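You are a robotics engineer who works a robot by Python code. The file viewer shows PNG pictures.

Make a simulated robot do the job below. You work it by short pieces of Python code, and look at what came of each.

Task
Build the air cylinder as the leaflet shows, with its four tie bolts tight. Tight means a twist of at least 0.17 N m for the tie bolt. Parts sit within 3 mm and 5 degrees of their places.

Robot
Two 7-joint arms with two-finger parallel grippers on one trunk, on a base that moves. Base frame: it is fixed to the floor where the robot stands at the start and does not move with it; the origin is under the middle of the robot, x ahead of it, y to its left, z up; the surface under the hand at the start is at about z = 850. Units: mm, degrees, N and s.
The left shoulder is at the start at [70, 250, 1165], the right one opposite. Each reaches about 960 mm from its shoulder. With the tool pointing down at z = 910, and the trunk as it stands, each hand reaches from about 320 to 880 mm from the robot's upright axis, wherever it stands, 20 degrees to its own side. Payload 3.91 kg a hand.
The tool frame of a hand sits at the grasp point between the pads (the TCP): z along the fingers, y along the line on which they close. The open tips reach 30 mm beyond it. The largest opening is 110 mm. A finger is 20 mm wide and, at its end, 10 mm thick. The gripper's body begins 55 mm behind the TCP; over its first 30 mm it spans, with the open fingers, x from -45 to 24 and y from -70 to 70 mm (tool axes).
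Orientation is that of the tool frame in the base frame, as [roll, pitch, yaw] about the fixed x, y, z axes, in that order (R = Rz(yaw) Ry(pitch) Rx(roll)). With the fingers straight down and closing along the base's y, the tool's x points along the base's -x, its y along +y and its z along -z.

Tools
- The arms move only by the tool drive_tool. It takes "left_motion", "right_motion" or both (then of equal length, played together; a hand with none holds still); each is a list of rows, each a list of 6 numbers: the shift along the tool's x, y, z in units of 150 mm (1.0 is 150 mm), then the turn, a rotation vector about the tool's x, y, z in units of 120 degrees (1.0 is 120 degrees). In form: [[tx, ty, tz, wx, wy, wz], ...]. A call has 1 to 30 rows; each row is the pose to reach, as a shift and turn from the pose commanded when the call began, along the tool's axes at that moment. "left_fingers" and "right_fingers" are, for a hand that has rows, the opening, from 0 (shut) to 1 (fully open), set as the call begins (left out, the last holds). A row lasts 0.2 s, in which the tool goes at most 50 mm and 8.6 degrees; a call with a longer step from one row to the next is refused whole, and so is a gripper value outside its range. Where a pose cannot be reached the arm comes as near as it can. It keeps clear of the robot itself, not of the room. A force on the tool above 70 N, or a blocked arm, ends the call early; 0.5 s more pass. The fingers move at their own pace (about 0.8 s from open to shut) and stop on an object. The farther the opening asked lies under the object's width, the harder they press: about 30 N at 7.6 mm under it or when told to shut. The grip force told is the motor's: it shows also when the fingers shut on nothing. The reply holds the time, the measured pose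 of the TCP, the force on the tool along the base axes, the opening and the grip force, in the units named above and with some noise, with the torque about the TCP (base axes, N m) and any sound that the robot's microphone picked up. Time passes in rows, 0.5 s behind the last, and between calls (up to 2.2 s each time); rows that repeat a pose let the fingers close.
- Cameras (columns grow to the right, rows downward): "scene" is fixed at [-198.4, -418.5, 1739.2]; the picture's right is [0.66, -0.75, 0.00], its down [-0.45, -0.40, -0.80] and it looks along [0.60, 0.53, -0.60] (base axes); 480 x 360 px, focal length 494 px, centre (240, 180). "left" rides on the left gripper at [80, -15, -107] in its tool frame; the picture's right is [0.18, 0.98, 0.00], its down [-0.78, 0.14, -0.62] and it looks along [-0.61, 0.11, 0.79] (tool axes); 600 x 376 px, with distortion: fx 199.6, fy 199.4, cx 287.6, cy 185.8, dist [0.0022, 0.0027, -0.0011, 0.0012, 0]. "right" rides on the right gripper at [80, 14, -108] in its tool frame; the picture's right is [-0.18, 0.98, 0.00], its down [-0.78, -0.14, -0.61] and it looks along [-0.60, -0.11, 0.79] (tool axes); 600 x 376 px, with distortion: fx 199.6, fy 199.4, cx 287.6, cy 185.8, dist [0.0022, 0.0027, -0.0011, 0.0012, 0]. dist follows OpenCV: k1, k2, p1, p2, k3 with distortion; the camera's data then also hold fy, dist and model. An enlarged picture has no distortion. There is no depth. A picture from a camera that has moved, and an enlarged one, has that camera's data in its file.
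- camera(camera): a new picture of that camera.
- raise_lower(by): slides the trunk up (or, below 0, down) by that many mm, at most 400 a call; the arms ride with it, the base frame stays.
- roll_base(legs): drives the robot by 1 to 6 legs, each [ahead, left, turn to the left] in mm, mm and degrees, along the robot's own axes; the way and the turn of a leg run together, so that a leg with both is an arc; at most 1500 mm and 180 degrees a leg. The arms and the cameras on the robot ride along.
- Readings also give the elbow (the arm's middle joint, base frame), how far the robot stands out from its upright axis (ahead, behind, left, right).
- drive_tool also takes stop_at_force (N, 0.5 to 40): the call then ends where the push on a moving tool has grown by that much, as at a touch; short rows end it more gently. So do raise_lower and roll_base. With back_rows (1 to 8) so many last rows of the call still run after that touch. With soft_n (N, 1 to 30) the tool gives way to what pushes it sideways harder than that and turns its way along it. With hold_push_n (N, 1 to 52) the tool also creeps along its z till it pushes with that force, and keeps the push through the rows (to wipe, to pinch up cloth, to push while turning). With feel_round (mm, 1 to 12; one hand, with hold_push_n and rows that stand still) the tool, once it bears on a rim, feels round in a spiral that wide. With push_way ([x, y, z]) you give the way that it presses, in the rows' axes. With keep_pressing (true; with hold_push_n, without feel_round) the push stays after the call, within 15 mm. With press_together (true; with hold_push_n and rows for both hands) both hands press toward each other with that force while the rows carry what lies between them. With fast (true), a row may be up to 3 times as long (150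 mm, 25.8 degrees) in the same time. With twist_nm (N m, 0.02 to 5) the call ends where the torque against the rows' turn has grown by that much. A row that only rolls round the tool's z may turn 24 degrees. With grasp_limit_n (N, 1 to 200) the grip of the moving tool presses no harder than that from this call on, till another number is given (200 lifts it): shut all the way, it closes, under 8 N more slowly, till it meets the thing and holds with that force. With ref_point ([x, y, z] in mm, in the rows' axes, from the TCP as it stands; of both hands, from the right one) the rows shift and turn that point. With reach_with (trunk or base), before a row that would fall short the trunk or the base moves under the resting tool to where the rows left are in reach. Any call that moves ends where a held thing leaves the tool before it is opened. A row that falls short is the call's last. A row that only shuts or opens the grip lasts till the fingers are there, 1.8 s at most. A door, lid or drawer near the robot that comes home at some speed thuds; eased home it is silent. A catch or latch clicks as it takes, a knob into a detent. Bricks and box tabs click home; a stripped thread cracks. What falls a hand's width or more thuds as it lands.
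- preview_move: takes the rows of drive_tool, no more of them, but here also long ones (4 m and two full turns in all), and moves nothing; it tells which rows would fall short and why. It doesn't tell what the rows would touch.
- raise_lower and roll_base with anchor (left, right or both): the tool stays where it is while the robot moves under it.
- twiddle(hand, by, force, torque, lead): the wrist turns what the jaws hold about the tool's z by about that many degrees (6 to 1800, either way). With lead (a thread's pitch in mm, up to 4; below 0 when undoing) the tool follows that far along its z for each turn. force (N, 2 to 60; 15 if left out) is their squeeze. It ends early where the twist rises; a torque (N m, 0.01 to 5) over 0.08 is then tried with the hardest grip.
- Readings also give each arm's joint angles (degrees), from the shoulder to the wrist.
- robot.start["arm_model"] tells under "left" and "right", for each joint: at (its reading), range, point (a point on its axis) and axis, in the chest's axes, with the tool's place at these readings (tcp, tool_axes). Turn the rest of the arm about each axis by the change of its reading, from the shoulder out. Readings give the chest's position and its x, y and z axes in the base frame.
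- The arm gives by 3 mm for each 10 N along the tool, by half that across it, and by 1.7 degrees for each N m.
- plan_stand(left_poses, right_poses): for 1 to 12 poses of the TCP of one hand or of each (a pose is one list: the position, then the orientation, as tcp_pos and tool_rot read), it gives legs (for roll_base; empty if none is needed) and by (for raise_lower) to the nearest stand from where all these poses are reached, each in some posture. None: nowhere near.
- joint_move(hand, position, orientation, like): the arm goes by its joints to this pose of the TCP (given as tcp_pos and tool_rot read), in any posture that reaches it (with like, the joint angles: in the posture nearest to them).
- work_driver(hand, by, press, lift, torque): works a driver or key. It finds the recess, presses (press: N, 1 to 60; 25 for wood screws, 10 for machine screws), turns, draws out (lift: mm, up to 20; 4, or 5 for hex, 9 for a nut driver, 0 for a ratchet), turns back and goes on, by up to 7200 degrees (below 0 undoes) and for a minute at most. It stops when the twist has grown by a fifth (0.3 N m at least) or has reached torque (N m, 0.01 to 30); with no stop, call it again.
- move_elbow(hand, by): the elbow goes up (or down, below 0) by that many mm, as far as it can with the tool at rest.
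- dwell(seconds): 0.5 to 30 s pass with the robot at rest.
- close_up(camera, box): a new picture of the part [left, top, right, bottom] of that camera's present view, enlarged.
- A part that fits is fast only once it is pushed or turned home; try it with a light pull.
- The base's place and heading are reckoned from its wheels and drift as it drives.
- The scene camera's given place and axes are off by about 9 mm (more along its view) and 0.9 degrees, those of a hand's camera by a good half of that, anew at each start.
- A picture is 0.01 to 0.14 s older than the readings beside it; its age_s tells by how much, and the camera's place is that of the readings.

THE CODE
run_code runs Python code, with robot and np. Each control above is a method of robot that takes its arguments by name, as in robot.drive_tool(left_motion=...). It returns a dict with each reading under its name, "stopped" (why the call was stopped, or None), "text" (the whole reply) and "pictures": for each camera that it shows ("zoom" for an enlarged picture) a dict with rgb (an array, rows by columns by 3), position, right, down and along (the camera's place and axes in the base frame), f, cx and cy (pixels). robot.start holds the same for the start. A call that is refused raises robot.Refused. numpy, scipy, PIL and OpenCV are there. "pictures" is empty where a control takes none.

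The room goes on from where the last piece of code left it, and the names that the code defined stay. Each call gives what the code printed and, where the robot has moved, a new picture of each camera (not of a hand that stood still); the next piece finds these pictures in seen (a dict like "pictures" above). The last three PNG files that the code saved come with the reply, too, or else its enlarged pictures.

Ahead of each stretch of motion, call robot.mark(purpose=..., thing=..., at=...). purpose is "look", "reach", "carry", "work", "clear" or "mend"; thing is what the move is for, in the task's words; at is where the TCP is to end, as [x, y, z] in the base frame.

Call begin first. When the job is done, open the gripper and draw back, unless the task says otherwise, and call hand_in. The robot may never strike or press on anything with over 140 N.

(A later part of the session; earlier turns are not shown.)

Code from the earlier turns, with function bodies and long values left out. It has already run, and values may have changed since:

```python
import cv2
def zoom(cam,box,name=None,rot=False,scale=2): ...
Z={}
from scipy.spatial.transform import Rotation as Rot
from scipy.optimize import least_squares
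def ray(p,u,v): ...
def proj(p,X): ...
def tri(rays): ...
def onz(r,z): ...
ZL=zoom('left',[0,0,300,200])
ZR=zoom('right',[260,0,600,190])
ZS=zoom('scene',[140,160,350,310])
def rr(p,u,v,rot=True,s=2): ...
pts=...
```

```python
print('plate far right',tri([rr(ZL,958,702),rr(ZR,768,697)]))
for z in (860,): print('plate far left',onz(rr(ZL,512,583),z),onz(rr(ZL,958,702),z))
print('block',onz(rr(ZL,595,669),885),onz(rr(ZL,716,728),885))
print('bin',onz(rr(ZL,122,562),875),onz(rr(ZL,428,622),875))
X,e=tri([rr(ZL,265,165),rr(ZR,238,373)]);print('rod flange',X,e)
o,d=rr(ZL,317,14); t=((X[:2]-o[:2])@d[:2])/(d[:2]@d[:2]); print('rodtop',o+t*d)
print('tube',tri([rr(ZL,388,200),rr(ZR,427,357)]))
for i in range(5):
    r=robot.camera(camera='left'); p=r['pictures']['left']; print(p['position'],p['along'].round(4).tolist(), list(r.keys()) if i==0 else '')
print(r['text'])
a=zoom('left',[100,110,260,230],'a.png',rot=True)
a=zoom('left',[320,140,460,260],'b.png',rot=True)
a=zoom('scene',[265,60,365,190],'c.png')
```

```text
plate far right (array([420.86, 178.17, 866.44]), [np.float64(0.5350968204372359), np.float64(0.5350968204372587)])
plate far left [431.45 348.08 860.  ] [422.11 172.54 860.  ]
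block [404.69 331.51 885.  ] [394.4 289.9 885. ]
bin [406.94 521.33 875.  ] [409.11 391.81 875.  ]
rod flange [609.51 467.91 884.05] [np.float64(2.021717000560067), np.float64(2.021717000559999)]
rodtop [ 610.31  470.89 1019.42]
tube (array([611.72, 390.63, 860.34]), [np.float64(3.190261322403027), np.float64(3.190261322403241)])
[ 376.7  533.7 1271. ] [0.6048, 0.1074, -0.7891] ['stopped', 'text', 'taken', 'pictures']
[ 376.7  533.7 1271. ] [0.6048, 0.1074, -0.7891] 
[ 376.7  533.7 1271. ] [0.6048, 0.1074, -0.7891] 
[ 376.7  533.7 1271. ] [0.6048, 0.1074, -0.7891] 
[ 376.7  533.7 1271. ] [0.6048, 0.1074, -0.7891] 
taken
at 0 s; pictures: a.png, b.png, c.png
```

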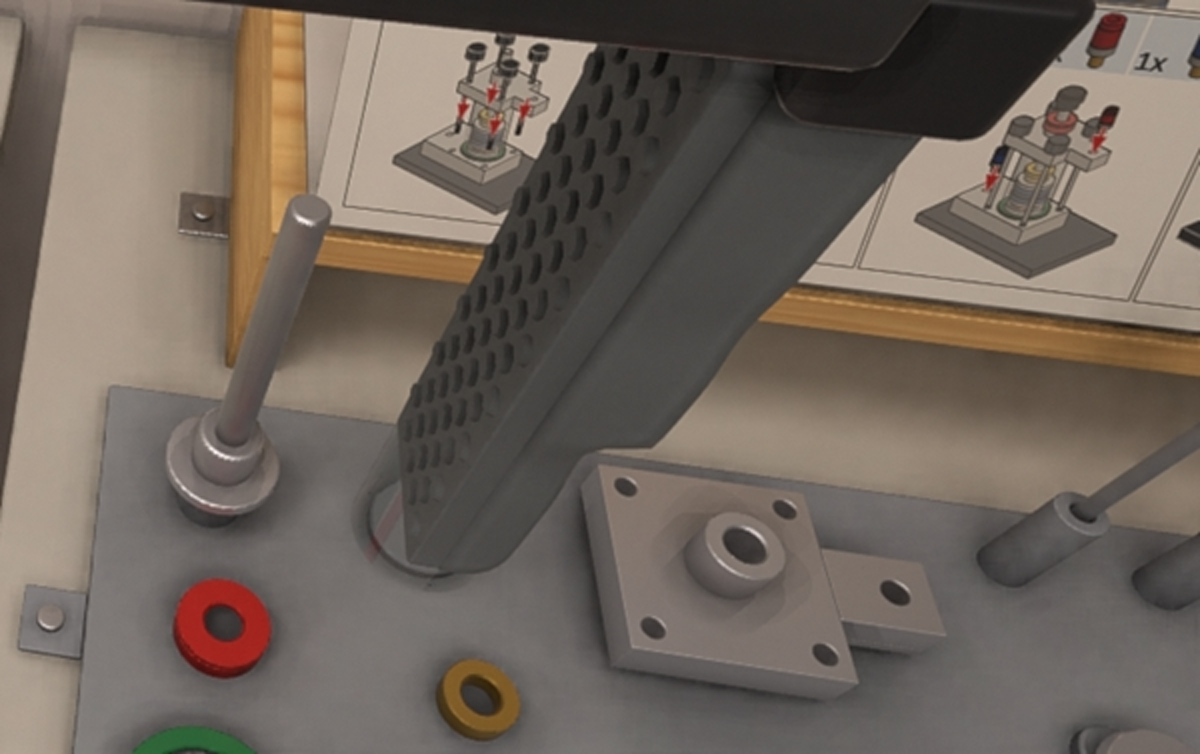

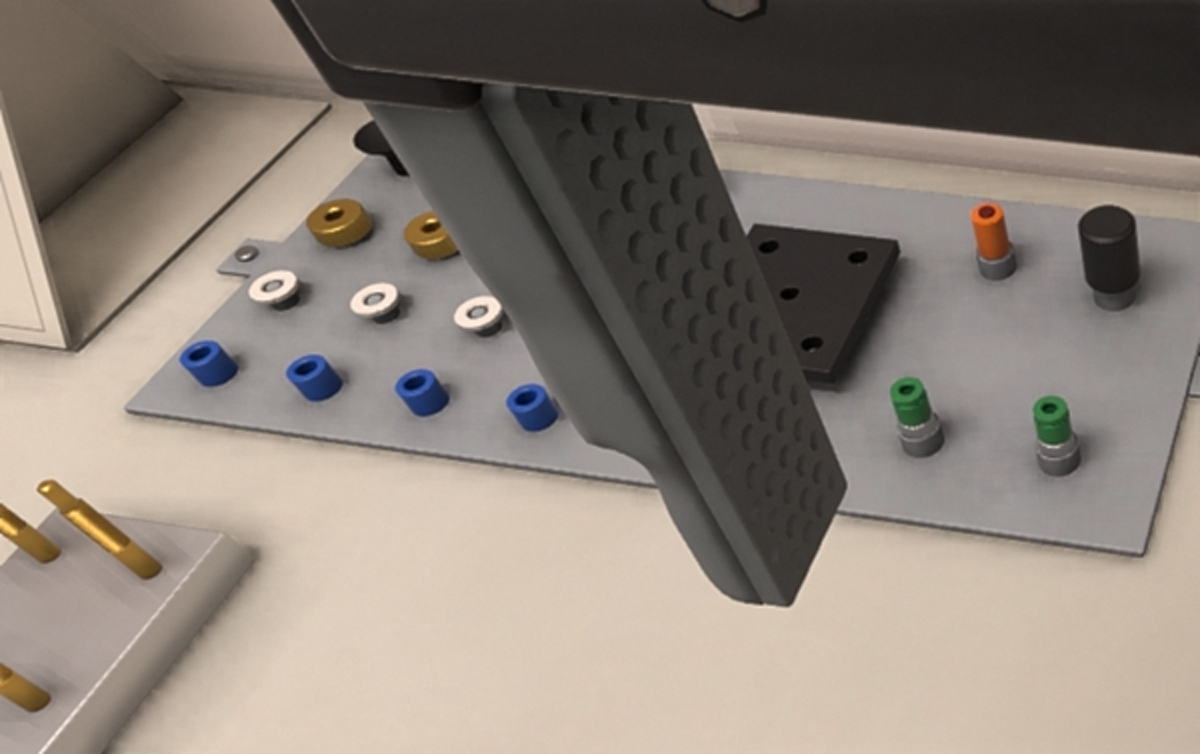

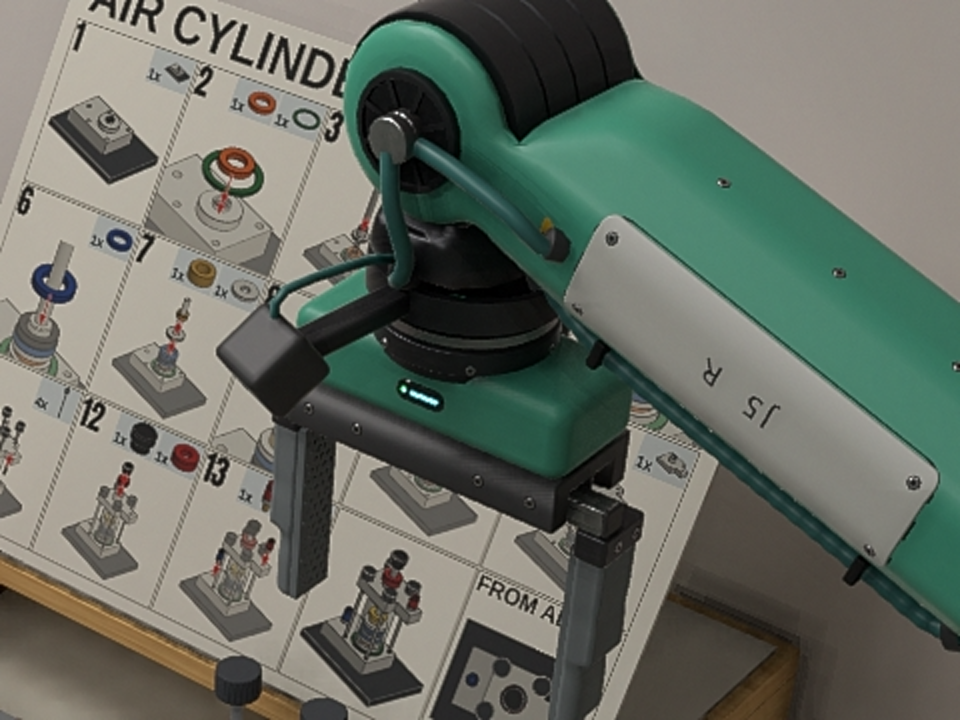

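```python
AM=robot.start['arm_model']
def fk(hand,q,chest=np.array([4.2,2.1,1165.7]),CA=np.eye(3)):
    m=AM[hand]; R=np.eye(3); t=np.zeros(3); pts=[]
    for i in range(7):
        p=np.array(m['point'][i]); a=np.array(m['axis'][i]); a=a/np.linalg.norm(a)
        pts.append(R@p+t)
        Ri=Rot.from_rotvec(a*np.radians(q[i]-m['at'][i])).as_matrix()
        t=R@(p-Ri@p)+t; R=R@Ri
    tcp=R@np.array(m['tcp'])+t; Rt=R@np.array(m['tool_axes']).T
    return chest+CA@tcp,CA@Rt,chest+np.array(pts)@CA.T
def ik(hand,pos,R,q0,chest,ez=None):
    rg=np.array(AM[hand]['range'])
    def f(q):
        p,Rt,pts=fk(hand,q,chest)
        r=list(p-pos)+list(Rot.from_matrix(Rt@R.T).as_rotvec()*300)+list((q-q0)*0.003)
        if ez is not None: r.append((pts[3][2]-ez)*0.02)
        return r
    s=least_squares(f,np.clip(q0,rg[:,0]+.1,rg[:,1]-.1),bounds=(rg[:,0],rg[:,1]))
    p,Rt,pts=fk(hand,s.x,chest)
    return s.x,np.linalg.norm(s.fun[:6]),pts
def Rtool(a,tilt=0,roll=0):
    # a: heading of tool +x (camera side); tilt>0 leans the body away from the camera side so the camera comes over the grasp
    R=Rot.from_euler('z',a,degrees=True).as_matrix()@np.diag([1,-1,-1.])
    return R@Rot.from_euler('y',tilt,degrees=True).as_matrix()@Rot.from_euler('x',roll,degrees=True).as_matrix()
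print(Rtool(180)); print(Rtool(0,25))
q0=np.array(AM['left']['at'])
for dz in (0,130):
    ch=np.array([4.2,2.1,1165.7+dz]); print('trunk',dz)
    for name,pos,a,t in [('green',(495,467,895),270,0),('green',(495,467,895),180,0),('fix',(368,262,915),270,0),('fix',(368,262,915),180,0),('fixhigh',(368,262,1150),180,0),('fixhigh',(368,262,1150),270,0),('fixtilt',(368,272,930),270,25),('fixtilthigh',(368,272,1080),270,25),('blue2',(495,23,888),270,25),('blue2',(495,23,888),315,25),('brass',(540,378,885),340,25),('bolt4',(634,45,1060),180,0),('rod',(610,468,1020),180,0)]:
        q=q0.copy(); q[6]+= a-180-40
        q,e,pts=ik('left',np.array(pos,float),Rtool(a,t),q,ch)
        print(name,a,t,q.round(0),round(e,1),'elbow',pts[3].round(0),'wrist',pts[5].round(0))
```

```text
[[-1.  0.  0.]
 [ 0.  1.  0.]
 [ 0.  0. -1.]]
[[ 0.91  0.    0.42]
 [ 0.   -1.    0.  ]
 [ 0.42  0.   -0.91]]
trunk 0
green 270 0 [  89.   78. -102.  108.   86.  -78.  121.] 0.0 elbow [ 175.  637. 1162.] wrist [ 495.  467. 1085.]
green 180 0 [  89.   78. -102.  108.   86.  -78.   31.] 0.0 elbow [ 175.  637. 1162.] wrist [ 495.  467. 1085.]
fix 270 0 [ 84.  67. -96. 140.  79. -84. 164.] 0.0 elbow [ 246.  609. 1147.] wrist [ 368.  262. 1105.]
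fix 180 0 [ 84.  67. -96. 140.  79. -84.  74.] 0.0 elbow [ 246.  609. 1147.] wrist [ 368.  262. 1105.]
fixhigh 180 0 [ 121.   64.  -91.  133.  119. -100.   71.] 0.0 elbow [ 236.  600. 1267.] wrist [ 368.  262. 1340.]
fixhigh 270 0 [ 121.   64.  -91.  133.  119. -100.  161.] 0.0 elbow [ 236.  600. 1267.] wrist [ 368.  262. 1340.]
fixtilt 270 25 [  90.   82. -103.  137.   96.  -61.  141.] 0.0 elbow [ 146.  643. 1163.] wrist [ 368.  352. 1102.]
fixtilthigh 270 25 [108.  81. -92. 136. 117. -78. 145.] 0.0 elbow [ 146.  642. 1191.] wrist [ 368.  352. 1252.]
blue2 270 25 [ 71.  34. -84. 112.  80. -67. 166.] 0.0 elbow [ 394.  460. 1058.] wrist [ 495.  103. 1060.]
blue2 315 25 [ 123.    9. -147.  110.  145.  -12.  172.] 91.1 elbow [ 413.  304. 1367.] wrist [ 511.   96. 1077.]
brass 340 25 [ 120.   69. -147.  105.  108.  -34.  172.] 80.2 elbow [ 211.  619. 1231.] wrist [ 500.  476. 1048.]
bolt4 180 0 [ 98.  20. -90.  83.  98. -94.  63.] 0.0 elbow [ 449.  365. 1225.] wrist [ 634.   45. 1250.]
rod 180 0 [ 97.  64. -93.  88.  93. -93.  24.] 0.0 elbow [ 264.  600. 1190.] wrist [ 610.  468. 1210.]
trunk 130
green 270 0 [  75.   72. -104.  101.   79.  -63.  122.] 0.0 elbow [ 206.  624. 1256.] wrist [ 495.  467. 1085.]
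green 180 0 [  75.   72. -104.  101.   79.  -63.   32.] 0.0 elbow [ 206.  624. 1256.] wrist [ 495.  467. 1085.]
fix 270 0 [ 64.  63. -98. 131.  60. -75. 163.] 0.0 elbow [ 248.  597. 1208.] wrist [ 368.  262. 1105.]
fix 180 0 [ 64.  63. -98. 131.  60. -75.  73.] 0.0 elbow [ 248.  597. 1208.] wrist [ 368.  262. 1105.]
fixhigh 180 0 [101.  67. -94. 140.  98. -91.  73.] 0.0 elbow [ 242.  610. 1331.] wrist [ 368.  262. 1340.]
fixhigh 270 0 [101.  67. -94. 140.  98. -91. 163.] 0.0 elbow [ 242.  610. 1331.] wrist [ 368.  262. 1340.]
fixtilt 270 25 [  71.   76. -106.  129.   81.  -47.  139.] 0.0 elbow [ 179.  633. 1254.] wrist [ 368.  352. 1102.]
fixtilthigh 270 25 [  92.   82. -102.  137.   99.  -63.  141.] 0.0 elbow [ 143.  644. 1297.] wrist [ 368.  352. 1252.]
blue2 270 25 [ 56.  32. -84. 104.  68. -61. 159.] 0.0 elbow [ 361.  446. 1104.] wrist [ 495.  103. 1060.]
blue2 315 25 [ 11.   5. -32. 111.  15. -93. 172.] 0.0 elbow [163. 275. 908.] wrist [ 438.   80. 1060.]
brass 340 25 [ 101.   60. -147.   97.  110.  -16.  172.] 69.6 elbow [ 281.  590. 1320.] wrist [ 497.  467. 1046.]
bolt4 180 0 [ 86.  20. -91.  83.  87. -87.  64.] 0.0 elbow [ 452.  367. 1270.] wrist [ 634.   45. 1250.]
rod 180 0 [ 85.  63. -97.  87.  89. -79.  24.] 0.0 elbow [ 270.  597. 1279.] wrist [ 610.  468. 1210.]
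at 0 s; pictures: none, as the robot has not moved
```

```python
def rpy(R): return Rot.from_matrix(R).as_euler('xyz',degrees=True)
def P6(pos,R): return [float(x) for x in list(pos)+list(rpy(R))]
L=[((495,467,895),270,0),((368,262,915),270,0),((342,236,1150),180,0),((342,288,1150),180,0),((368,272,1080),270,25),((495,23,888),270,25),((634,45,1060),180,0),((610,468,1020),180,0),((505,70,888),24,13),((545,385,885),300,25)]
r=robot.plan_stand(left_poses=[P6(p,Rtool(a,t)) for p,a,t in L])
print(r['text'])
for dx,dz in ((0,130),(0,60),(-80,100)):
    ch=np.array([4.2+dx,2.1,1165.7+dz]); print('stand',dx,dz)
    for pos,a,t in L+[((342,288,1040),180,0),((378,262,1080),180,25),((368,262,1090),180,0)]:
        q=q0.copy(); q[6]+= a-180+20; q[0]-=20
        q,e,pts=ik('left',np.array(pos,float),Rtool(a,t),q,ch)
        print(pos,a,t,q.round(0),round(e,1),'elbow',pts[3].round(0),'wrist',pts[5].round(0))
```

```text
legs: []
by: 0.0
stand 0 130
(495, 467, 895) 270 0 [ 69.  72. -97. 101.  78. -65. 122.] 0.0 elbow [ 201.  625. 1246.] wrist [ 495.  467. 1085.]
(368, 262, 915) 270 0 [ 62.  63. -96. 131.  60. -76. 163.] 0.0 elbow [ 246.  598. 1203.] wrist [ 368.  262. 1105.]
(342, 236, 1150) 180 0 [103.  63. -95. 144. 100. -89.  81.] 1.6 elbow [ 264.  598. 1342.] wrist [ 344.  236. 1340.]
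(342, 288, 1150) 180 0 [ 93.  74. -83. 144.  98. -95.  70.] 0.0 elbow [ 200.  629. 1307.] wrist [ 342.  288. 1340.]
(368, 272, 1080) 270 25 [ 82.  82. -91. 137.  99. -65. 141.] 0.0 elbow [ 142.  644. 1288.] wrist [ 368.  352. 1252.]
(495, 23, 888) 270 25 [ 57.  32. -85. 104.  69. -61. 159.] 0.0 elbow [ 363.  446. 1108.] wrist [ 495.  103. 1060.]
(634, 45, 1060) 180 0 [ 83.  20. -87.  83.  84. -90.  63.] 0.0 elbow [ 451.  367. 1254.] wrist [ 634.   45. 1250.]
(610, 468, 1020) 180 0 [ 80.  63. -89.  87.  86. -82.  24.] 0.0 elbow [ 267.  597. 1264.] wrist [ 610.  468. 1210.]
(505, 70, 888) 24 13 [ 63.  27. -94. 106.  50. -86. -73.] 0.0 elbow [ 398.  412. 1133.] wrist [ 466.   53. 1073.]
(545, 385, 885) 300 25 [ 62.  69. -91.  98.  92. -43. 142.] 0.0 elbow [ 214.  616. 1221.] wrist [ 505.  455. 1057.]
(342, 288, 1040) 180 0 [ 78.  74. -92. 143.  77. -85.  70.] 0.0 elbow [ 200.  628. 1270.] wrist [ 342.  288. 1230.]
(378, 262, 1080) 180 25 [ 83.  60. -90. 125. 107. -98.  66.] 0.0 elbow [ 284.  588. 1273.] wrist [ 458.  262. 1252.]
(368, 262, 1090) 180 0 [ 84.  67. -87. 141.  87. -90.  73.] 0.0 elbow [ 243.  611. 1280.] wrist [ 368.  262. 1280.]
stand 0 60
(495, 467, 895) 270 0 [ 76.  76. -95. 106.  81. -73. 121.] 0.0 elbow [ 183.  633. 1197.] wrist [ 495.  467. 1085.]
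(368, 262, 915) 270 0 [ 70.  65. -93. 137.  69. -82. 163.] 0.0 elbow [ 243.  606. 1165.] wrist [ 368.  262. 1105.]
(342, 236, 1150) 180 0 [103.  62. -79. 141. 111. -99.  81.] 0.0 elbow [ 270.  594. 1276.] wrist [ 342.  236. 1340.]
(342, 288, 1150) 180 0 [ 102.   72.  -79.  141.  111. -101.   71.] 0.0 elbow [ 208.  624. 1261.] wrist [ 342.  288. 1340.]
(368, 272, 1080) 270 25 [ 90.  83. -85. 138. 108. -73. 143.] 0.0 elbow [ 141.  644. 1229.] wrist [ 368.  352. 1252.]
(495, 23, 888) 270 25 [ 63.  34. -83. 109.  73. -65. 163.] 0.0 elbow [ 378.  455. 1072.] wrist [ 495.  103. 1060.]
(634, 45, 1060) 180 0 [ 89.  20. -85.  84.  89. -94.  64.] 0.0 elbow [ 453.  367. 1223.] wrist [ 634.   45. 1250.]
(610, 468, 1020) 180 0 [ 86.  64. -87.  88.  88. -89.  24.] 0.0 elbow [ 264.  600. 1215.] wrist [ 610.  468. 1210.]
(505, 70, 888) 24 13 [ 70.  28. -91. 111.  57. -91. -71.] 0.0 elbow [ 412.  418. 1101.] wrist [ 466.   53. 1073.]
(545, 385, 885) 300 25 [ 69.  73. -91. 103.  94. -50. 145.] 0.0 elbow [ 199.  626. 1178.] wrist [ 505.  455. 1057.]
(342, 288, 1040) 180 0 [ 99.  74. -99. 144.  91. -88.  70.] 2.6 elbow [ 199.  629. 1244.] wrist [ 345.  288. 1230.]
(378, 262, 1080) 180 25 [  91.   61.  -87.  125.  116. -103.   68.] 0.0 elbow [ 284.  589. 1234.] wrist [ 458.  262. 1252.]
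(368, 262, 1090) 180 0 [ 93.  67. -83. 140.  99. -96.  74.] 0.0 elbow [ 246.  610. 1240.] wrist [ 368.  262. 1280.]
stand -80 100
(495, 467, 895) 270 0 [ 72.  64. -93.  89.  82. -71. 116.] 0.0 elbow [ 172.  602. 1208.] wrist [ 495.  467. 1085.]
(368, 262, 915) 270 0 [ 69.  59. -93. 122.  70. -78. 155.] 0.0 elbow [ 199.  582. 1186.] wrist [ 368.  262. 1105.]
(342, 236, 1150) 180 0 [ 94.  58. -82. 131. 100. -98.  73.] 0.0 elbow [ 216.  580. 1288.] wrist [ 342.  236. 1340.]
(342, 288, 1150) 180 0 [ 94.  67. -82. 130. 100. -98.  64.] 0.0 elbow [ 166.  609. 1285.] wrist [ 342.  288. 1340.]
(368, 272, 1080) 270 25 [ 83.  74. -85. 125. 104. -71. 138.] 0.0 elbow [ 121.  628. 1254.] wrist [ 368.  352. 1252.]
(495, 23, 888) 270 25 [ 63.  28. -84.  92.  79. -62. 150.] 0.0 elbow [ 314.  423. 1108.] wrist [ 495.  103. 1060.]
(634, 45, 1060) 180 0 [ 87.  13. -88.  64.  87. -90.  51.] 0.0 elbow [ 384.  319. 1249.] wrist [ 634.   45. 1250.]
(610, 468, 1020) 180 0 [ 83.  52. -88.  68.  88. -86.  16.] 0.0 elbow [ 250.  553. 1239.] wrist [ 610.  468. 1210.]
(505, 70, 888) 24 13 [ 70.  24. -93.  95.  58. -83. -81.] 0.0 elbow [ 341.  395. 1138.] wrist [ 466.   53. 1073.]
(545, 385, 885) 300 25 [ 64.  61. -85.  86.  96. -52. 138.] 0.0 elbow [ 182.  590. 1177.] wrist [ 505.  455. 1057.]
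(342, 288, 1040) 180 0 [ 82.  67. -88. 131.  84. -88.  64.] 0.0 elbow [ 162.  611. 1245.] wrist [ 342.  288. 1230.]
(378, 262, 1080) 180 25 [  86.   54.  -88.  111.  109. -103.   60.] 0.0 elbow [ 241.  562. 1253.] wrist [ 458.  262. 1252.]
(368, 262, 1090) 180 0 [ 87.  61. -85. 127.  91. -93.  66.] 0.0 elbow [ 199.  591. 1260.] wrist [ 368.  262. 1280.]
at 0 s; pictures: scene
```

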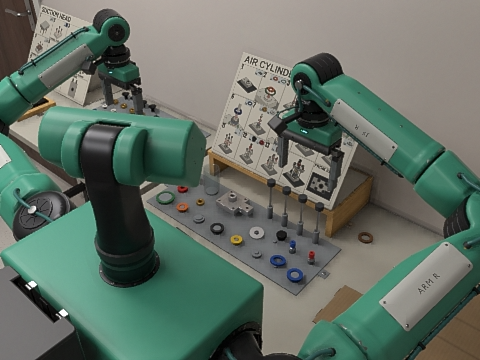

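```python
Z['r_wash0']=zoom('right',[335,65,415,120]); Z['r_blue0']=zoom('right',[270,55,350,105])
Z['l_wash0']=zoom('left',[50,75,130,125]); Z['l_blue0']=zoom('left',[0,40,80,90])
Z['r_all0']=ZR; Z['l_all0']=ZL
ST={}
def upd(r,show=True):
    ST.update({k:v for k,v in r.items() if k!='pictures'})
    if show: print(r['text'])
    return r
upd(robot.start,False)
robot.mark(purpose='reach',thing='air cylinder base block',at=[376,548,1163])
r=upd(robot.roll_base(legs=[[-80,0,0]]))
```

```text
time: 1.7
left_tcp_pos: [374.5, 547.3, 1161.7]
left_tool_rot: [-179.9, -0.2, 179.9]
left_wrist_force: [-0.2, -0.4, -0.1]
left_torque: [0.0, 0.02, -0.02]
left_opening: 110.2
left_grasp_force: 0.1
left_joint angles: [113.6, 82.8, -86.9, 101.4, 98.7, -115.3, 20.6]
left_elbow: [54.3, 645.1, 1195.2]
right_tcp_pos: [420.9, 13.2, 1187.5]
right_tool_rot: [-179.9, -0.3, 179.7]
right_wrist_force: [-0.1, 0.3, 1.0]
right_torque: [-0.01, -0.03, -0.03]
right_opening: 109.9
right_grasp_force: 0.0
right_joint angles: [103.3, 15.2, -73.5, 96.1, -74.5, 108.0, -94.6]
right_elbow: [371.3, -334.8, 1258.1]
trunk travel left (down, up): [-600.0, 340.0]
robot x, y, heading: [-81.0, 3.5, -0.0]
stands out: [547.0, 290.0, 713.0, 405.0]
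chest position: [-78.4, 1.9, 1164.8]
chest axes: [[1.0, -0.0014, -0.0039], [0.0014, 1.0, -0.0019], [0.0039, 0.0019, 1.0]]
at 2 s; pictures: scene, right, left, 033_zoom.png, 034_zoom.png, 035_zoom.png
```

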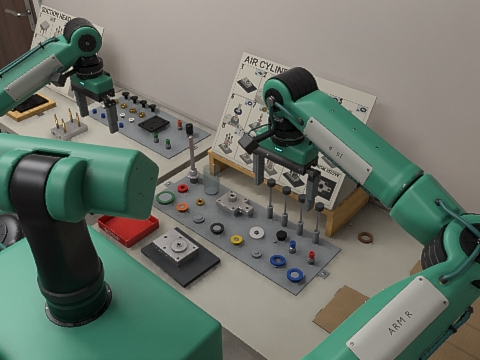

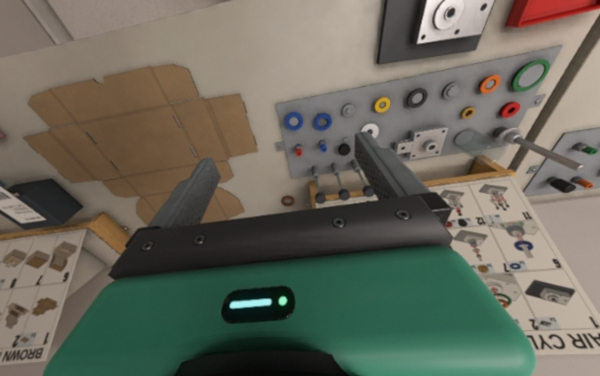

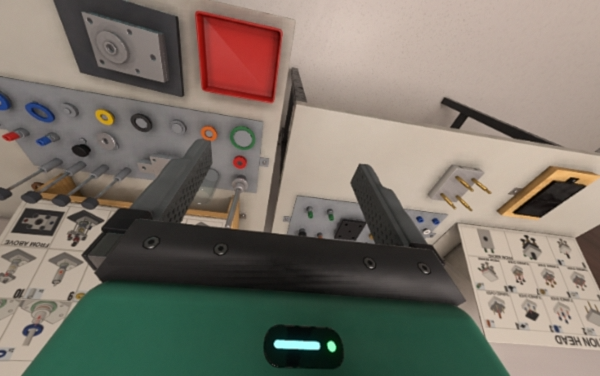

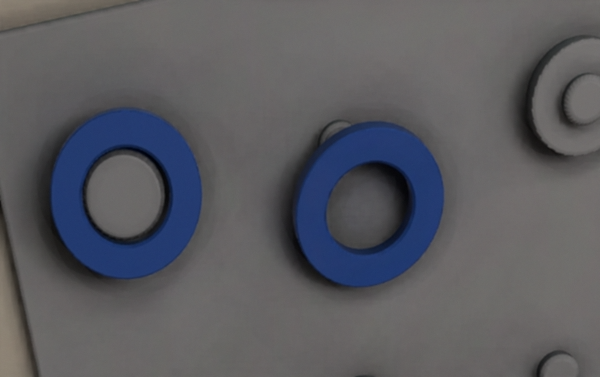

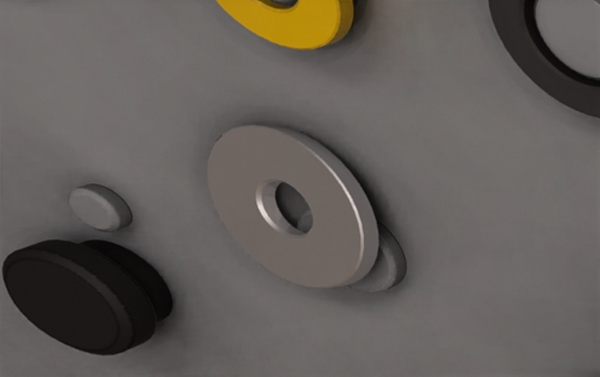

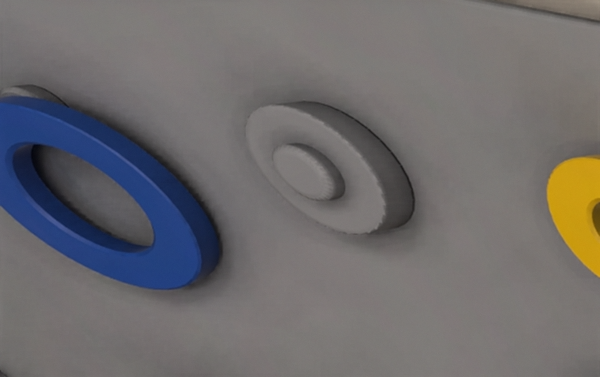

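```python
PIC=[]   # (cam, tag, picture)
def keep(cam,box,tag,name=None,rot=False):
    p=zoom(cam,box,name,rot); p['cam']=cam; p['tag']=tag; PIC.append(p); return p
def tiles(cam,tag,boxes):
    return [keep(cam,b,tag) for b in boxes]
tiles('left','A',[[x,y,x+100,y+62.67] for x in (0,80,160) for y in (0,45,90,135)]+[[0,180,100,243],[0,230,100,293],[160,170,260,233]])
tiles('right','A',[[x,y,x+100,y+62.67] for x in (260,340,420,500) for y in (0,45,90,135)]+[[440,180,540,243],[500,220,600,283]])
tiles('scene','A',[[x,y,x+80,y+60] for x in (140,200,260) for y in (130,170,210,250)])
Z['sfix']=keep('scene',[140,222,220,282],'A','a.png')
Z['lfix']=keep('left',[70,15,175,85],'A','b.png',rot=True)
Z['srod']=keep('scene',[152,128,232,188],'A','c.png')
```

```text
at 2 s; pictures: a.png, b.png, c.png
```

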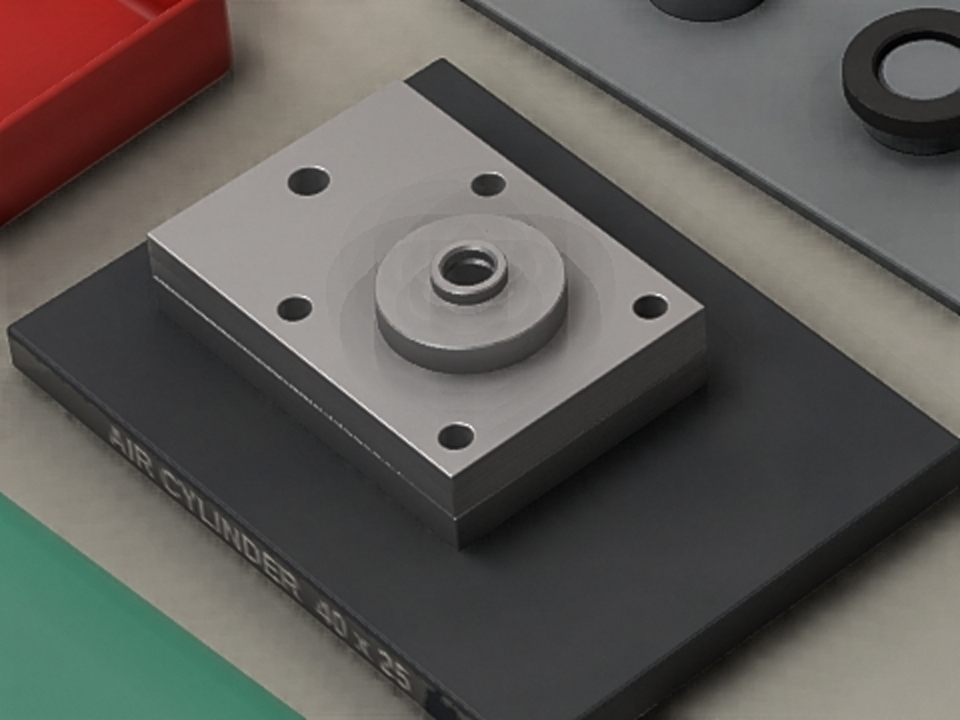

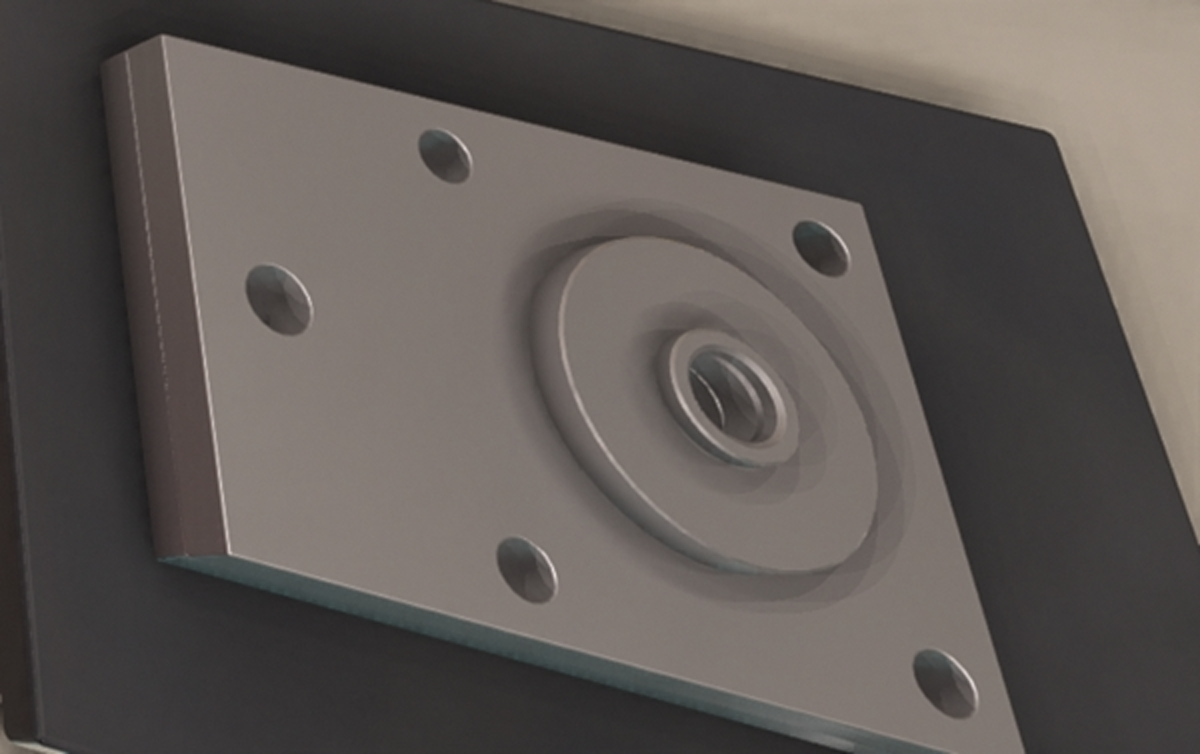

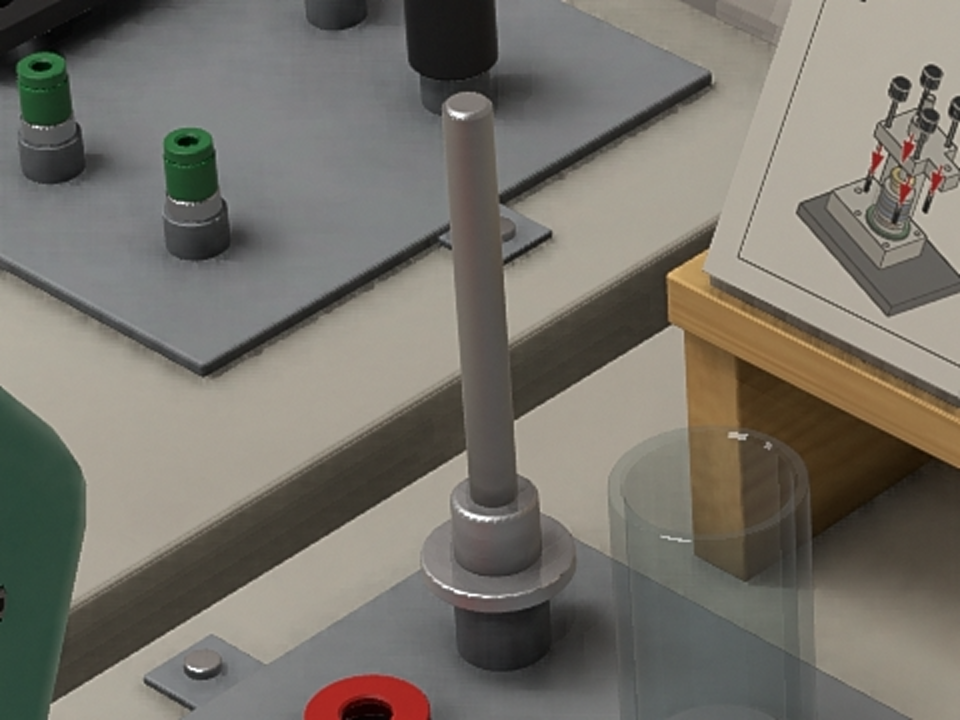

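```python
from scipy.spatial.transform import Slerp
def pose(h): return np.array(ST[h+'_tcp_pos'],float),Rot.from_euler('xyz',ST[h+'_tool_rot'],degrees=True).as_matrix()
def ang(R1,R2): return np.degrees(np.linalg.norm(Rot.from_matrix(R1.T@R2).as_rotvec()))
def dense(p0,R0,wps,blend=25):
    P=[np.array(p0,float)]+[np.array(w[0],float) for w in wps]; Rs=[R0]+[w[1] for w in wps]
    n=len(P)-1; sl=Slerp(np.arange(n+1),Rot.from_matrix(np.array(Rs)))
    Ls=[np.linalg.norm(P[i+1]-P[i]) for i in range(n)]
    s=np.linspace(0,n,n*200+1)
    pos=np.stack([np.interp(s,np.arange(n+1),[p[k] for p in P]) for k in range(3)],1)
    for i in range(1,n):
        b=wps[i-1][2] if len(wps[i-1])>2 else blend
        if b<=0 or min(Ls[i-1],Ls[i])<1e-3: continue
        fa=min(b/Ls[i-1],.5); fb=min(b/Ls[i],.5)
        A=P[i]+(P[i-1]-P[i])*fa; B=P[i]+(P[i+1]-P[i])*fb
        m=(s>i-fa)&(s<i+fb); t=np.where(s[m]<i,0.5*(s[m]-(i-fa))/fa,0.5+0.5*(s[m]-i)/fb)[:,None]
        pos[m]=(1-t)**2*A+2*t*(1-t)*P[i]+t*t*B
    return pos,sl(np.clip(s,0,n))
def samp(pos,rots,v=42,w=8.0,n=None,ease=(1.5,2.5)):
    d=np.maximum(np.linalg.norm(np.diff(pos,axis=0),axis=1)/v,np.degrees((rots[:-1].inv()*rots[1:]).magnitude())/w)+1e-9
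    c=np.r_[0,np.cumsum(d)]
    N=int(np.ceil(c[-1]+sum(ease)/2)) if n is None else n
    N=max(N,1)
    t=np.linspace(0,N,N*50+1); vel=np.minimum(1,np.minimum(t/ease[0],(N-t)/ease[1]))+1e-6
    S=np.cumsum(vel); S=(S-S[0])/(S[-1]-S[0])*c[-1]
    k=np.interp(S[50::50],c,np.arange(len(c)))
    sl=Slerp(np.arange(len(c)),rots)
    return np.stack([np.interp(k,np.arange(len(c)),pos[:,j]) for j in range(3)],1),sl(np.clip(k,0,len(c)-1)).as_matrix()
def torows(p0,R0,Ps,Rs):
    return [[float(x) for x in np.r_[R0.T@(p-p0)/150,np.degrees(Rot.from_matrix(R0.T@R).as_rotvec())/120]] for p,R in zip(Ps,Rs)]
def plan(h,wps,v=42,w=8.0,n=None,start=None,blend=25):
    p0,R0=start or pose(h)
    return samp(*dense(p0,R0,wps,blend),v=v,w=w,n=n)
def prev(h,wps,**k):
    Ps,Rs=plan(h,wps,**k); p0,R0=pose(h)
    idx=np.unique(np.linspace(0,len(Ps)-1,min(len(Ps),30)).round().astype(int))
    r=robot.preview_move(**{h+'_motion':torows(p0,R0,Ps[idx],Rs[idx])}); print(h,len(Ps),'rows:',r['text']); return r
RV=(np.array([300,-25,980.]),Rtool(80,90))
prev('right',[((370,-10,1120),Rtool(140,35)),RV],blend=80)
ch=np.array(ST['chest position'])
q=np.array(ST['right_joint angles'])
Ps,Rs=plan('right',[((370,-10,1120),Rtool(140,35)),RV],blend=80)
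for p,R in list(zip(Ps,Rs))[::2]:
    q,e,pts=ik('right',p,R,q,ch); print(p,q.round(0),round(e,1),pts[3].round(0),pts[5].round(0))
prev('left',[((495,467,960),Rtool(270))])
```

```text
right 19 rows: every row is in reach
[ 418.33   12.03 1184.09] [102.  15. -74.  95. -74. 108. -93.] 0.0 [ 368. -336. 1255.] [ 425.   10. 1374.]
[ 403.83    5.42 1164.86] [ 99.  18. -73.  96. -67. 104. -82.] 0.0 [ 369. -355. 1230.] [ 440.  -12. 1351.]
[ 388.56   -1.39 1144.19] [ 95.  22. -73.  99. -61.  99. -71.] 0.0 [ 364. -381. 1202.] [ 450.  -40. 1320.]
[ 371.86   -7.6  1118.12] [ 90.  26. -73. 103. -57.  91. -61.] 0.0 [ 354. -412. 1169.] [ 452.  -71. 1278.]
[ 358.44  -11.72 1094.76] [ 83.  33. -71. 110. -57.  79. -56.] 0.0 [ 331. -453. 1129.] [ 437. -114. 1234.]
[ 345.74  -15.05 1071.06] [ 75.  40. -69. 118. -60.  64. -52.] 0.0 [ 296. -494. 1089.] [ 410. -154. 1183.]
[ 332.33  -18.07 1044.67] [ 65.  47. -68. 125. -63.  47. -50.] 0.0 [ 254. -528. 1052.] [ 374. -185. 1125.]
[ 318.69  -20.99 1017.38] [ 55.  52. -69. 130. -67.  30. -50.] 0.0 [ 208. -551. 1020.] [ 332. -205. 1064.]
[305.4  -23.84 990.81] [ 43.  54. -69. 134. -69.  14. -54.] 0.0 [ 164. -562.  985.] [ 286. -212. 1004.]
[300. -25. 980.] [ 35.  53. -66. 134. -69.   9. -58.] 0.0 [ 141. -560.  962.] [ 267. -212.  980.]
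left 14 rows: every row is in reach
at 2 s; pictures: scene
```

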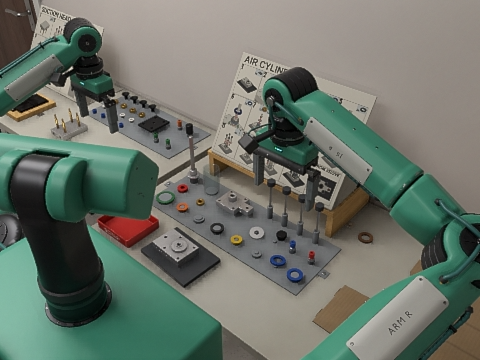

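```python
def go(wps,h='left',fingers=None,v=42,w=8.0,blend=25,hold=0,show=True,**kw):
    Ps,Rs=plan(h,wps,v=v,w=w,blend=blend)
    if hold: Ps=np.r_[Ps,[Ps[-1]]*hold]; Rs=np.r_[Rs,[Rs[-1]]*hold]
    p0,R0=pose(h)
    for i in range(0,len(Ps),30):
        a={h+'_motion':torows(p0,R0,Ps[i:i+30],Rs[i:i+30])}
        if fingers is not None and i==0: a[h+'_fingers']=fingers/110.
        r=upd(robot.drive_tool(**a,**kw),False)
        if r['stopped']: break
        p0,R0=Ps[min(i+29,len(Ps)-1)],Rs[min(i+29,len(Ps)-1)]
    if show: rep(h,(Ps[-1],Rs[-1]),r)
    return r
def rep(h,tgt=None,r=None):
    p,R=pose(h)
    s=f"t={ST['time']} {h} pos {p} rot {ST[h+'_tool_rot']} F {ST[h+'_wrist_force']} T {ST[h+'_torque']} open {ST[h+'_opening']} grip {ST[h+'_grasp_force']}\n   q {ST[h+'_joint angles']} elbow {ST[h+'_elbow']} chest {ST['chest position']}"
    if tgt is not None: s+=f"\n   err {p-tgt[0]} {np.degrees(Rot.from_matrix(R@tgt[1].T).as_rotvec())}"
    print(s)
    if r is not None:
        known=('time','left_','right_','trunk travel','robot x','stands out','chest')
        ex=[l for l in r['text'].split('\n') if not l.startswith(known) or 'mean' in l]
        if ex or r['stopped']: print('   >>',r['stopped'],ex)
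RV=(np.array([300,-25,1000.]),Rtool(80,88))
LG=(np.array([496,467,955.]),Rtool(270))
Pr,Rr=plan('right',[((370,-10,1125),Rtool(140,35)),RV],blend=80)
Pl,Rl=plan('left',[((470,480,1070),Rtool(250)),LG],n=len(Pr),blend=60)
robot.mark(purpose='reach',thing='green seal ring',at=list(LG[0]))
r=upd(robot.drive_tool(left_motion=torows(*pose('left'),Pl,Rl),right_motion=torows(*pose('right'),Pr,Rr),left_fingers=64/110),False)
rep('left',LG,r); rep('right',RV)
```

```text
t=6.6 left pos [495.  467.5 958.9] rot [-179.9, -0.2, -90.0] F [-0.2, 0.2, 0.2] T [0.01, -0.01, 0.02] open 63.9 grip 0.1
   q [94.8, 68.7, -98.1, 95.6, 91.4, -85.9, 116.9] elbow [152.4, 614.6, 1176.7] chest [-77.2, 1.4, 1164.7]
   err [-1.   0.5  3.9] [-0.2 -0.1  0. ]
   >> None ["left joints allow a turn about the tool's z of: [280.0, -50.0]", "right joints allow a turn about the tool's z of: [360.0, -210.0]"]
t=6.6 right pos [298.5 -26.5 999.8] rot [171.0, -87.9, 89.3] F [-0.4, -0.9, 0.5] T [0.0, 0.0, 0.0] open 109.9 grip 0.1
   q [53.6, 57.0, -82.5, 137.5, -69.0, 1.0, -51.8] elbow [178.8, -575.8, 1026.1] chest [-77.2, 1.4, 1164.7]
   err [-1.5 -1.5 -0.2] [-0.13 -0.31  0.31]
at 7 s; pictures: scene, right, left
```

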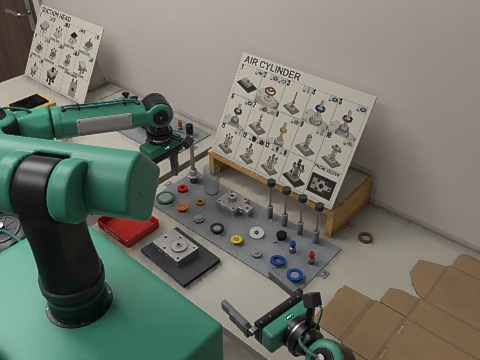

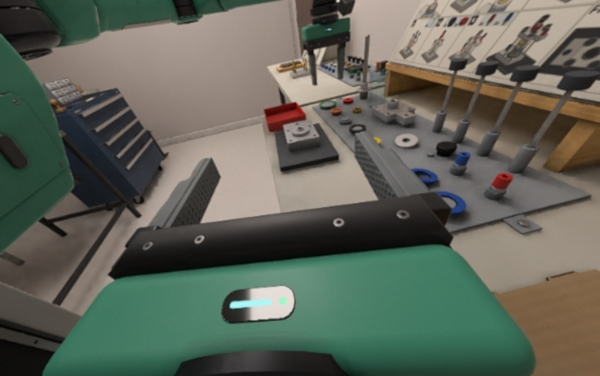

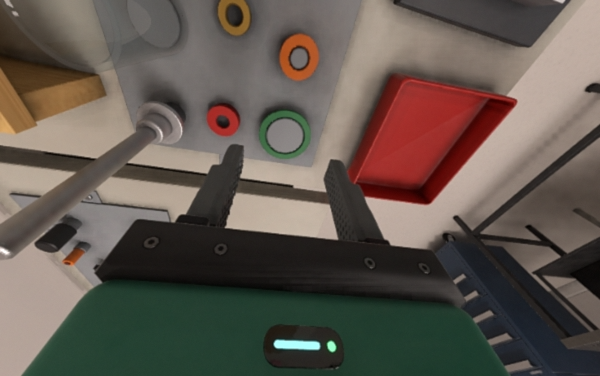

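```python
zoom('scene',[275,66,355,126],'a.png')
zoom('scene',[305,85,385,145],'b.png')
zoom('scene',[280,115,360,175],'c.png')
```

```text
at 7 s; pictures: a.png, b.png, c.png
```

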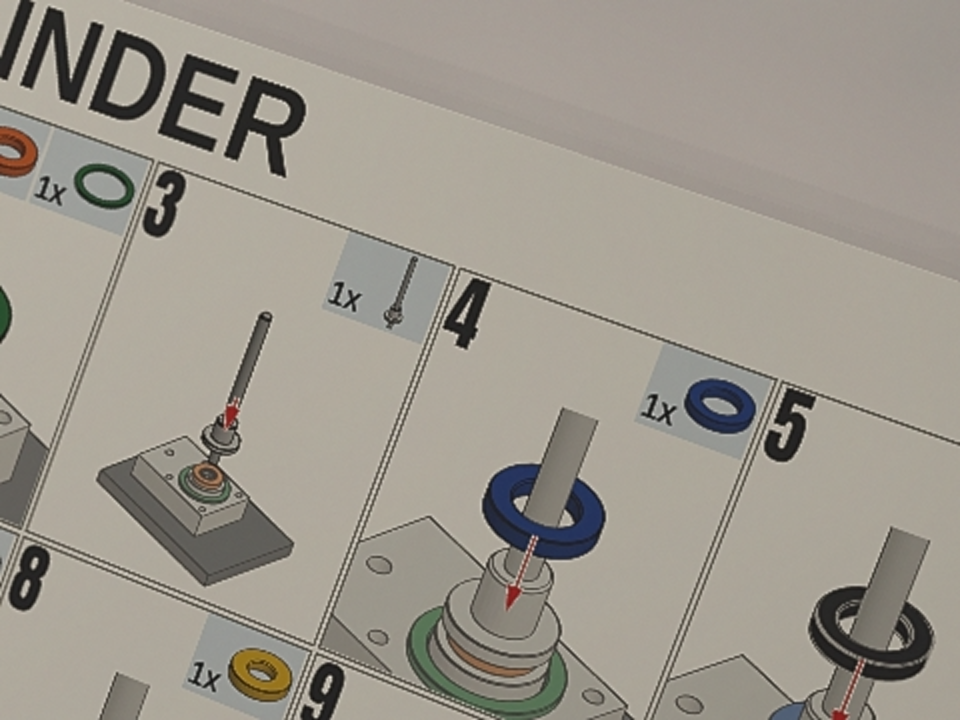

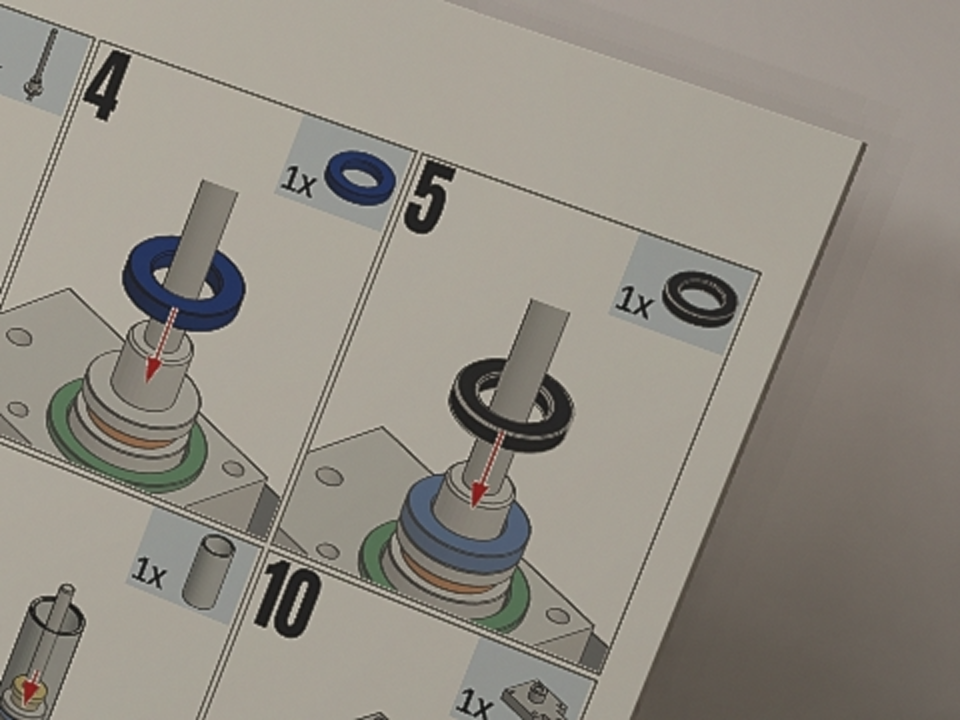

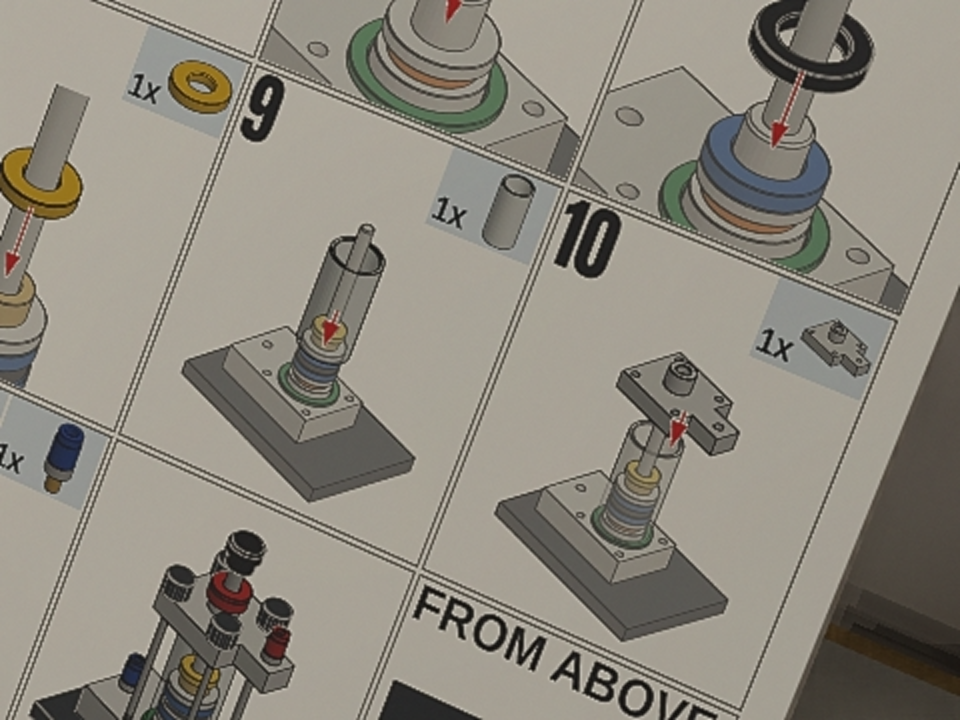

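```python
zoom('scene',[245,95,325,155],'a.png')
zoom('scene',[275,148,355,208],'b.png')
zoom('right',[420,0,600,113],'c.png')
```

```text
at 7 s; pictures: a.png, b.png, c.png
```

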